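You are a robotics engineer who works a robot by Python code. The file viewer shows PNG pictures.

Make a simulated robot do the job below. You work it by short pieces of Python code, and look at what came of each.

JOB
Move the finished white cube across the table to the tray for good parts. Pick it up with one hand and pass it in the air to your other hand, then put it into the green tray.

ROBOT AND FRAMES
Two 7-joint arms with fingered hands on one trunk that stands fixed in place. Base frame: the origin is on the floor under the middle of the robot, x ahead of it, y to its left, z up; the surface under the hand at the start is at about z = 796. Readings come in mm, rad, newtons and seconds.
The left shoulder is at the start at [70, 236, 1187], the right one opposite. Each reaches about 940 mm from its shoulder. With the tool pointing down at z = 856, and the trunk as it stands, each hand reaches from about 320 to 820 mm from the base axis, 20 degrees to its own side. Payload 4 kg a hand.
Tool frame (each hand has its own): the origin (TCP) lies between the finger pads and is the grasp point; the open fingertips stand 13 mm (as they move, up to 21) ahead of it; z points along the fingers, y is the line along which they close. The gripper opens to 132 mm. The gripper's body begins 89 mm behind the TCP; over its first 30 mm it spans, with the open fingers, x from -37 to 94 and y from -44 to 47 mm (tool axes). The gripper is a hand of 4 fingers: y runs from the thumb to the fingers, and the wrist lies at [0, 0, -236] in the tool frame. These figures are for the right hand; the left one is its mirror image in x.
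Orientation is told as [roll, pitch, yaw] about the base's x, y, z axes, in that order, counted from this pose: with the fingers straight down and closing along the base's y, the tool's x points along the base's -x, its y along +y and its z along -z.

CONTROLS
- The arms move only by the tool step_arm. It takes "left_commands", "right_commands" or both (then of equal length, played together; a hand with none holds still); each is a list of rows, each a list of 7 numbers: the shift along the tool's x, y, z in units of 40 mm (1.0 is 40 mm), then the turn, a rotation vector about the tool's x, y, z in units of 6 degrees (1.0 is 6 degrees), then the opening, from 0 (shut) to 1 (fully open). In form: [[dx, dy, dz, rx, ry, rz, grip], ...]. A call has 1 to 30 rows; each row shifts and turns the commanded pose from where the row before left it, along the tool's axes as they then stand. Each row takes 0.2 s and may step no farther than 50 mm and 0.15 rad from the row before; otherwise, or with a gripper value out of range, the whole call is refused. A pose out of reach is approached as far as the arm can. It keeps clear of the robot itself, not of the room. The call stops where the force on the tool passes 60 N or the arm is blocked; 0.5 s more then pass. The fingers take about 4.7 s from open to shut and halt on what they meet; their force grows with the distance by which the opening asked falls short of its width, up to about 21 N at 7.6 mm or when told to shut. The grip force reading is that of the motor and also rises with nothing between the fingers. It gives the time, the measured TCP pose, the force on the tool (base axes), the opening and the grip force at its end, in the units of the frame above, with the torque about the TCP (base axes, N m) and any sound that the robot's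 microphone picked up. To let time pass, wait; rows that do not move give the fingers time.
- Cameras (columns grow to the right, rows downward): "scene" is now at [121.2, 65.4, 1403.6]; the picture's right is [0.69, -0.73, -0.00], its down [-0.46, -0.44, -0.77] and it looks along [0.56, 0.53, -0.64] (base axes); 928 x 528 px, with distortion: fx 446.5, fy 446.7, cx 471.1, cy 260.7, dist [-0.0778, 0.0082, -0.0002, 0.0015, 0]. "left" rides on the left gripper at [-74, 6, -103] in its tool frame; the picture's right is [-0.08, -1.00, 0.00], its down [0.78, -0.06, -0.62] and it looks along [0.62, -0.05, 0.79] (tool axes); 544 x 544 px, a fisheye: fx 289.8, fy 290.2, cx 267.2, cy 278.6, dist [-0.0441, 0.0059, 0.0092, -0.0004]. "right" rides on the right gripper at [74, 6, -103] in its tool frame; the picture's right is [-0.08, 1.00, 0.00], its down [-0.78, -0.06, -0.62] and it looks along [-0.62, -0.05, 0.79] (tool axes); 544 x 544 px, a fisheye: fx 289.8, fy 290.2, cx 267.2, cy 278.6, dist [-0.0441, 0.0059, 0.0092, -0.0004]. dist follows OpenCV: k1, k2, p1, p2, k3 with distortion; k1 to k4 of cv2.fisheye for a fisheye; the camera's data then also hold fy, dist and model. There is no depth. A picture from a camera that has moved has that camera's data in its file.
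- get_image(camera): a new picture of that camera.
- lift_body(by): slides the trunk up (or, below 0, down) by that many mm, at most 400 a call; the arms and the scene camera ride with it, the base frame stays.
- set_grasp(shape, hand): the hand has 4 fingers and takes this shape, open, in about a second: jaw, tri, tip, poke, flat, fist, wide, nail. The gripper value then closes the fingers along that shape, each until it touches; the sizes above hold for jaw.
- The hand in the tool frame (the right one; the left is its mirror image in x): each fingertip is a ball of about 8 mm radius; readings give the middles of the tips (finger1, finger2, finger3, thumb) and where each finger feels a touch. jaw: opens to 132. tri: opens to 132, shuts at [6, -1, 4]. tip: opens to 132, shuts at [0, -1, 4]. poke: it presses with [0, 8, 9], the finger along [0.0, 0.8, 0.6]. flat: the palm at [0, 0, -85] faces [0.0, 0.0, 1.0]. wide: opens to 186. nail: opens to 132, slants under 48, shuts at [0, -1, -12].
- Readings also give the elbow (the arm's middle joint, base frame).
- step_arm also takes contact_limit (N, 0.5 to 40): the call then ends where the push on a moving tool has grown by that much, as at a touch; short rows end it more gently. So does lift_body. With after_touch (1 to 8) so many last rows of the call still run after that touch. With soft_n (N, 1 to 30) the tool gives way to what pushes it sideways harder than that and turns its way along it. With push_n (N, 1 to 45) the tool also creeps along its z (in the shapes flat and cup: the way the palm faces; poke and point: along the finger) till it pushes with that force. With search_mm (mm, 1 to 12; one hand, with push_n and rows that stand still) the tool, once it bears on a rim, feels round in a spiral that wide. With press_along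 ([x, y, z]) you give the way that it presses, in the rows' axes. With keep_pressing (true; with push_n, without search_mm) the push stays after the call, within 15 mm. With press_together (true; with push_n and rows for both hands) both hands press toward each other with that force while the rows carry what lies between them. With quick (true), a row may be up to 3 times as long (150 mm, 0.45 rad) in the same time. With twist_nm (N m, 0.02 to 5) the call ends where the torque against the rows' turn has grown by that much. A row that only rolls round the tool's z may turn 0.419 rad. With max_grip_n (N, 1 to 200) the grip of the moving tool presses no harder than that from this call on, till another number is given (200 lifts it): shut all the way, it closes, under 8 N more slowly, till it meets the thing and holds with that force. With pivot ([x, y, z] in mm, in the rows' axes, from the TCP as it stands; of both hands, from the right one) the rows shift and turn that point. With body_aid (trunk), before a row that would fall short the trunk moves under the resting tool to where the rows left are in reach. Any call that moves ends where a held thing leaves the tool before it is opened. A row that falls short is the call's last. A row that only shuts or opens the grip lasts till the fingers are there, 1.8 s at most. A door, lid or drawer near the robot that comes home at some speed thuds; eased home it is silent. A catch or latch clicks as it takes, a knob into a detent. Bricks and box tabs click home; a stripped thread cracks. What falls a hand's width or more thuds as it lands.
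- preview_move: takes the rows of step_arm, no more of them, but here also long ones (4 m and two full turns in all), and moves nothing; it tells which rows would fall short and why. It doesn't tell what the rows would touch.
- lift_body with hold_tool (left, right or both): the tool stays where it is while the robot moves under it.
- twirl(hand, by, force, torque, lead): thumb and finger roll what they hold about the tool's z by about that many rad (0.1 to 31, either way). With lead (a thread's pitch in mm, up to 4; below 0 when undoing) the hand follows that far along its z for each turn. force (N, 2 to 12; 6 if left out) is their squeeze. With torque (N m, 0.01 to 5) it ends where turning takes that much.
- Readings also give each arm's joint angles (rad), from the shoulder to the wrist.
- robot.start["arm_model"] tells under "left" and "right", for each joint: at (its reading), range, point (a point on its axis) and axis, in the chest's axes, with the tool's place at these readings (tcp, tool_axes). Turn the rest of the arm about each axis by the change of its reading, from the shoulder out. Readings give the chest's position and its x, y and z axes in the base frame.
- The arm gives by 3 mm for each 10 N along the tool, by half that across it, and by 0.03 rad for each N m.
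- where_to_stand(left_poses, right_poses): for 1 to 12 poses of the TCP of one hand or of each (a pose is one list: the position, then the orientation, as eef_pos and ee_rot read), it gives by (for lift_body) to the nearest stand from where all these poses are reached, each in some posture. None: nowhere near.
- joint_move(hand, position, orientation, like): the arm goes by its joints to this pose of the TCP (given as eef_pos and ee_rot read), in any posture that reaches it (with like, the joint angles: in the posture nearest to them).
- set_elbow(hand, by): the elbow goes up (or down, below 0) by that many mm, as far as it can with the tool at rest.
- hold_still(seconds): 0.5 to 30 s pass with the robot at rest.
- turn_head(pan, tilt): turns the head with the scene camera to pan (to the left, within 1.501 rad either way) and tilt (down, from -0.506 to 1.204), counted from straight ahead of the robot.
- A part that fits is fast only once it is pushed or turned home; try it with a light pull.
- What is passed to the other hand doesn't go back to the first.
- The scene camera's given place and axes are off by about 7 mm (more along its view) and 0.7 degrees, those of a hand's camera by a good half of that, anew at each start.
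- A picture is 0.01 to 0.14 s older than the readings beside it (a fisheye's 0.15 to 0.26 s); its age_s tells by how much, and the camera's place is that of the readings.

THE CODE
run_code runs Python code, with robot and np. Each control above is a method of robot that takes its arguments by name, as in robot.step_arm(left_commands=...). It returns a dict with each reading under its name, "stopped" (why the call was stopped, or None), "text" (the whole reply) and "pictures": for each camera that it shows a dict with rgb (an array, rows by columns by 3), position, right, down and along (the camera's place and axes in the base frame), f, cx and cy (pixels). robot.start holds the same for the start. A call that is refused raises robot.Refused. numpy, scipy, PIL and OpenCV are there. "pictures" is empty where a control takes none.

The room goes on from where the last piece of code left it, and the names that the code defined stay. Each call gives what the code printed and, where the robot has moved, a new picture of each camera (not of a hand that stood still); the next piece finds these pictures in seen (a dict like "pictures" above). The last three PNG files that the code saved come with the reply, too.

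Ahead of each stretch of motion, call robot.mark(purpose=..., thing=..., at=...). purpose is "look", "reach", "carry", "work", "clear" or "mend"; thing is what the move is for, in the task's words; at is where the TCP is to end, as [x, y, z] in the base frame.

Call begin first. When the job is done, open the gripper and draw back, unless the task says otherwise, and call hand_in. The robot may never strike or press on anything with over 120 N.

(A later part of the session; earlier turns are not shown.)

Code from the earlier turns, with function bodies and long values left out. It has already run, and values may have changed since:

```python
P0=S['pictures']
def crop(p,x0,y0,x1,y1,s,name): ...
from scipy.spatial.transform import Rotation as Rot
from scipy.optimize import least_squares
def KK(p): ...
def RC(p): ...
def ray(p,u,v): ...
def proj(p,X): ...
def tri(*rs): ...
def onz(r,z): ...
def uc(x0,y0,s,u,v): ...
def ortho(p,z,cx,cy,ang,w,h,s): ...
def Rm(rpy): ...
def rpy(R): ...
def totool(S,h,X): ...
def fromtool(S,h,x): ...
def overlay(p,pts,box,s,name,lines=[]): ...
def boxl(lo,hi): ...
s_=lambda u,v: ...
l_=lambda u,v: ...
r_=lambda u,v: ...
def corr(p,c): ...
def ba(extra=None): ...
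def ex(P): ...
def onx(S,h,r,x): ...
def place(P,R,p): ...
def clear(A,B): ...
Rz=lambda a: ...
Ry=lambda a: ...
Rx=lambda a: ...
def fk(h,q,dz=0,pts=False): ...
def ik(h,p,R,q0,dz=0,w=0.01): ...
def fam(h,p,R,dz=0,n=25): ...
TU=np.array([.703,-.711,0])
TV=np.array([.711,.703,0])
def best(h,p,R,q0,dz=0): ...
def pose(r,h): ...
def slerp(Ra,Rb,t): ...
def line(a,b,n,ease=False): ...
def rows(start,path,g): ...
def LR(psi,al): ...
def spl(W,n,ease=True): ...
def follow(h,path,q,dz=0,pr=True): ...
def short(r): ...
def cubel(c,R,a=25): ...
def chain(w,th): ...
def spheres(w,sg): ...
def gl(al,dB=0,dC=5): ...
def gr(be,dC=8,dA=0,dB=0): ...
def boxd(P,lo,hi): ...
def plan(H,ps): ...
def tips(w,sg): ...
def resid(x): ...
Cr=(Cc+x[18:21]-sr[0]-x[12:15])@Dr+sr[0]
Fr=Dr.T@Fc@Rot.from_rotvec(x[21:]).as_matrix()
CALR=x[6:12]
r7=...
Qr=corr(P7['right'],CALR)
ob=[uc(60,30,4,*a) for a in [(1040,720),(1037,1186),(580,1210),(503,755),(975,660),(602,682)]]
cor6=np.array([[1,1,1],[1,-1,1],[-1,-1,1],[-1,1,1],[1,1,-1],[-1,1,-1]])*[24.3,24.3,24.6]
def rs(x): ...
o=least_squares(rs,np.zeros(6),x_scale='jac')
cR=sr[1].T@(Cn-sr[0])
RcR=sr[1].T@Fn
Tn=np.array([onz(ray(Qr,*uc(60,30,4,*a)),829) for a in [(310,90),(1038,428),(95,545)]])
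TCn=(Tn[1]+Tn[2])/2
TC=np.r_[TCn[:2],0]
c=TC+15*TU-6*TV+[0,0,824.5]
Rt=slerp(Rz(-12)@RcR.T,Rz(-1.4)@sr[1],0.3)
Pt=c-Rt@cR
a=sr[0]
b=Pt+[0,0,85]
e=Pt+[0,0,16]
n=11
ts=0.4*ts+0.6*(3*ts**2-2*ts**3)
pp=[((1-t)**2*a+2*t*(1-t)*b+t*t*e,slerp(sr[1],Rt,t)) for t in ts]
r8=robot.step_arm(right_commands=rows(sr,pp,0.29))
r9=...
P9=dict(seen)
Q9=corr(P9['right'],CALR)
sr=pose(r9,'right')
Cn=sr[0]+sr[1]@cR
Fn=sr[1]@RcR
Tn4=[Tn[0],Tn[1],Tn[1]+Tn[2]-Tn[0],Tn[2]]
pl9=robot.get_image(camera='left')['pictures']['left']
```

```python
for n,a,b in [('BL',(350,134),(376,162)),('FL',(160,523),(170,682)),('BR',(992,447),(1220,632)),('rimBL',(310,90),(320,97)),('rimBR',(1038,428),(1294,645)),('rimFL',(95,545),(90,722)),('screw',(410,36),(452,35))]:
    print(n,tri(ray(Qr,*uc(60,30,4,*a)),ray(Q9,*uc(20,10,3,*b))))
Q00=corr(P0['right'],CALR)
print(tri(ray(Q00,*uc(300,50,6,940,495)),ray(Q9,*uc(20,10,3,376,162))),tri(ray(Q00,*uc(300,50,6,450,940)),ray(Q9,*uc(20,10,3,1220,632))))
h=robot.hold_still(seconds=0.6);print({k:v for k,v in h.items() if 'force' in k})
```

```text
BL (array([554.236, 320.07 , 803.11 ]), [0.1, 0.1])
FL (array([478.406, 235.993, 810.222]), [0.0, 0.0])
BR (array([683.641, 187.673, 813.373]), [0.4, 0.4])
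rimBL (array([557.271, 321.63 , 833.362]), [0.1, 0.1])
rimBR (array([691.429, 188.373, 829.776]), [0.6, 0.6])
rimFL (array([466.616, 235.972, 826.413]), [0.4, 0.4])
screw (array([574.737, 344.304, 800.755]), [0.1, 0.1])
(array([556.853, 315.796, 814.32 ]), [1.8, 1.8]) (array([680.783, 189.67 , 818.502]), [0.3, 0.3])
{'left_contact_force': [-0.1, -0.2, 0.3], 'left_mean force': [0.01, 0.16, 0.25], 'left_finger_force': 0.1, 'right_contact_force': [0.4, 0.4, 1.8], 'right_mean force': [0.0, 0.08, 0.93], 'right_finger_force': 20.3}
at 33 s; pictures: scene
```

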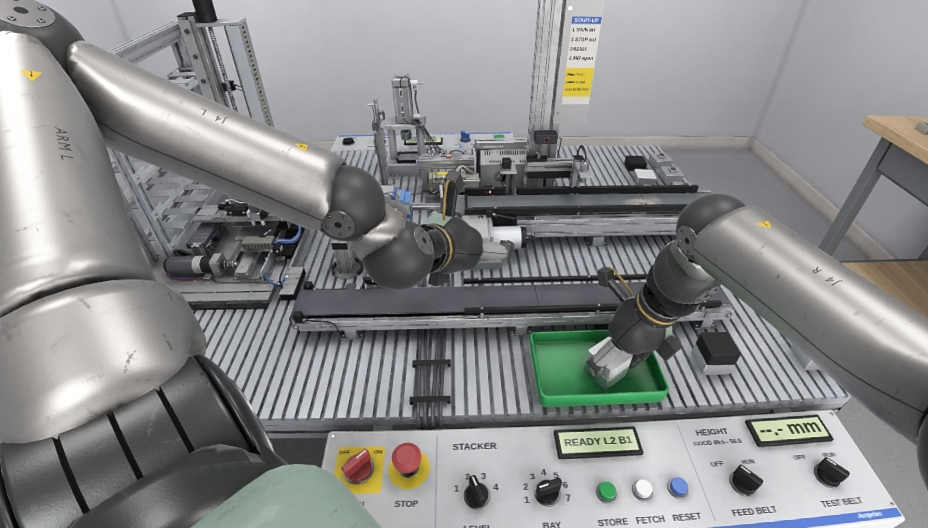

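```python
a=sr[0];b=a-sr[1][:,2]*110;e=a+[-5,-95,170];n=11
ts=np.arange(1,n+1)/n;ts=0.3*ts+0.7*(3*ts**2-2*ts**3)
pp=[((1-t)**2*a+2*t*(1-t)*b+t*t*e,sr[1]) for t in ts]
rr=[[0,0,0,0,0,0,0.52]]+rows(sr,pp,[0.52]*4+[0.8]*7)
t=short(robot.preview_move(right_commands=rr));print(t)
if 'every' in t:
    robot.mark(purpose='clear',thing='finished white cube',at=[float(x) for x in e])
    r10=robot.step_arm(right_commands=rr);print(r10['text'])
    ps_=robot.get_image(camera='scene')['pictures']['scene'];crop(ps_,320,280,900,528,3,'a.png')
```

```text
every row is in reach
clock: 37.3
left_eef_pos: [535.0, 428.9, 989.4]
left_ee_rot: [-0.007, -1.055, 0.306]
left_contact_force: [-0.9, 0.0, -0.9]
left_torque: [0.0, 0.02, -0.03]
left_grip_width: 75.4
left_finger_force: 0.1
left_shape: jaw
left_fingertips: [[-23.2, 45.9, 5.0], [0.1, 45.9, 5.8], [22.9, 46.9, 3.9], [-0.4, -47.1, 4.1]]
left_joint angles: [-0.143, 2.033, -0.218, 2.429, -0.389, -0.888, -2.271]
left_elbow: [121.4, 549.0, 1326.2]
right_eef_pos: [582.5, 100.6, 1009.2]
right_ee_rot: [0.002, 0.257, -1.775]
right_contact_force: [-0.6, 0.0, 0.1]
right_torque: [-0.01, 0.02, 0.01]
right_grip_width: 102.7
right_finger_force: 0.1
right_shape: jaw
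right_fingertips: [[22.3, 59.8, 5.0], [0.1, 60.0, 6.4], [-23.7, 59.7, 4.4], [-0.6, -62.1, 3.3]]
right_joint angles: [1.871, 0.042, -1.623, 1.22, -1.367, 0.332, 3.021]
right_elbow: [401.1, -218.4, 1286.4]
right joints allow a turn about the tool's z of: [0.0, -6.283]
trunk travel left (down, up): [-662.0, 278.0]
chest position: [5.0, 1.5, 1183.1]
chest axes: [[1.0, 0.0, -0.0032], [0.0, 1.0, -0.0019], [0.0032, 0.0019, 1.0]]
head pan, tilt: [0.754, 0.686]
at 37 s; pictures: scene, right, a.png
```

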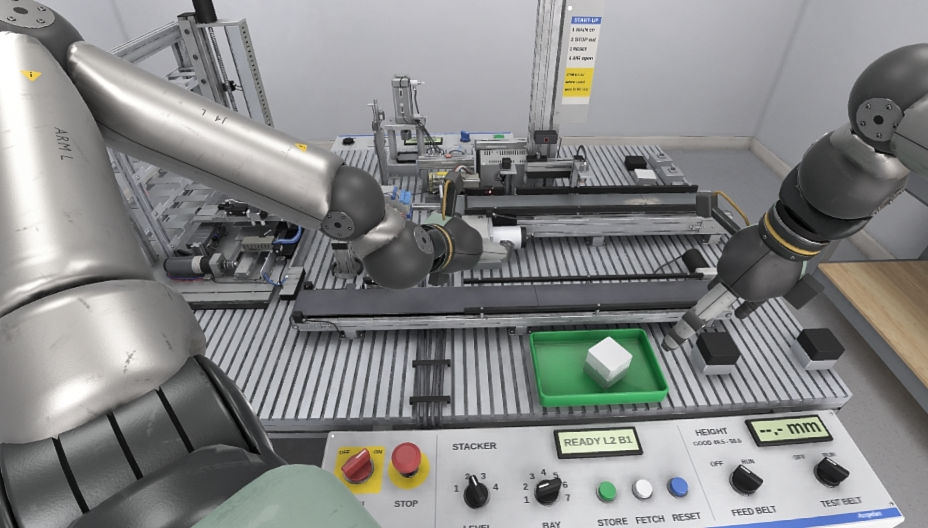

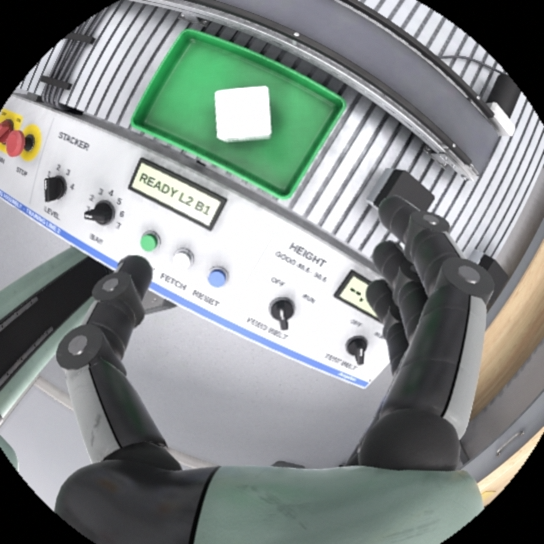

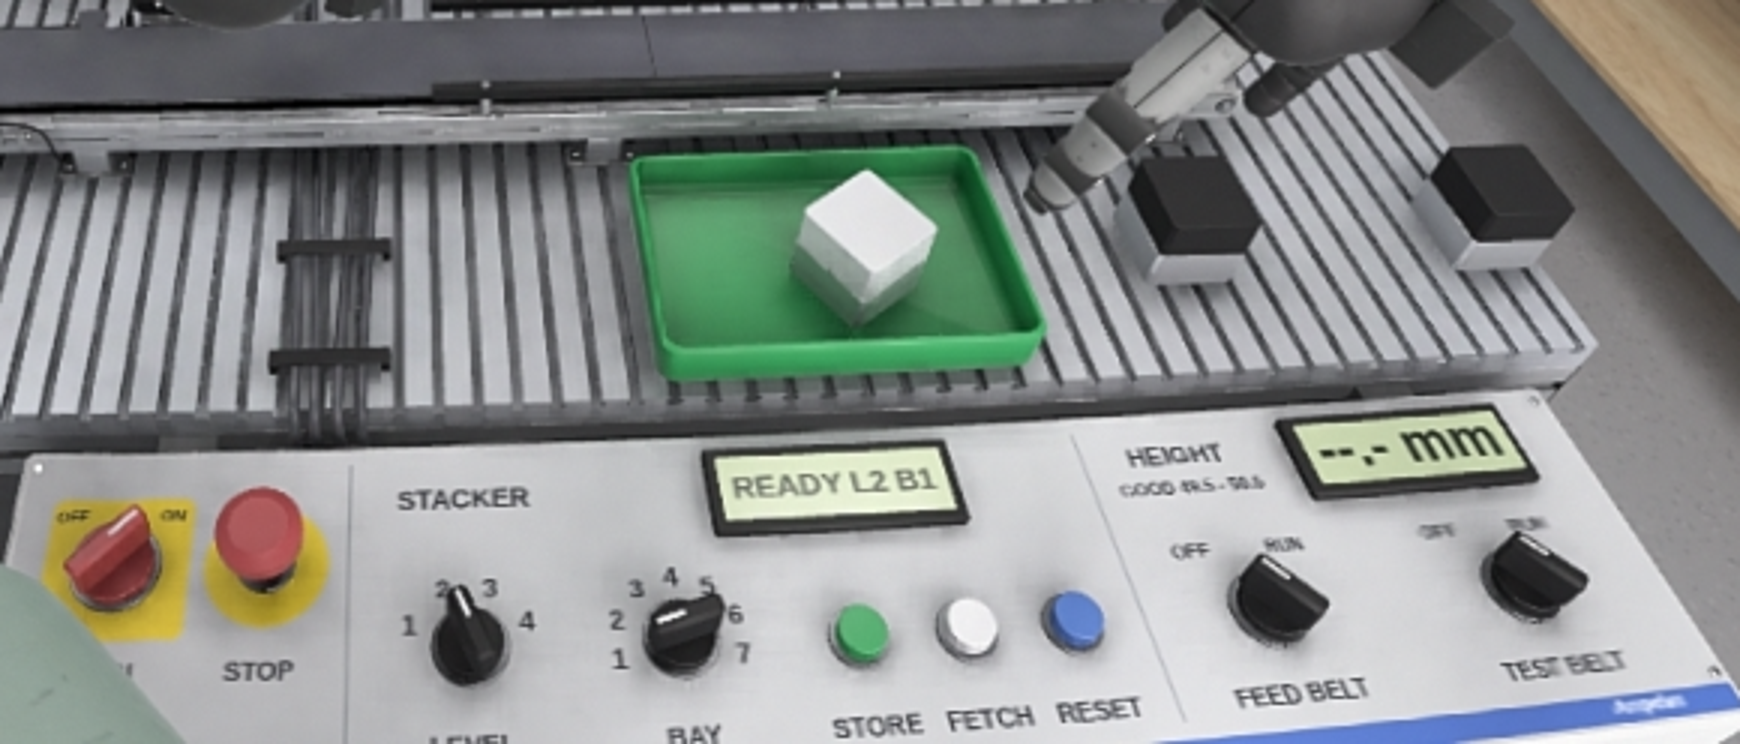

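Request:
hand_in()

```text
Handed in.
```

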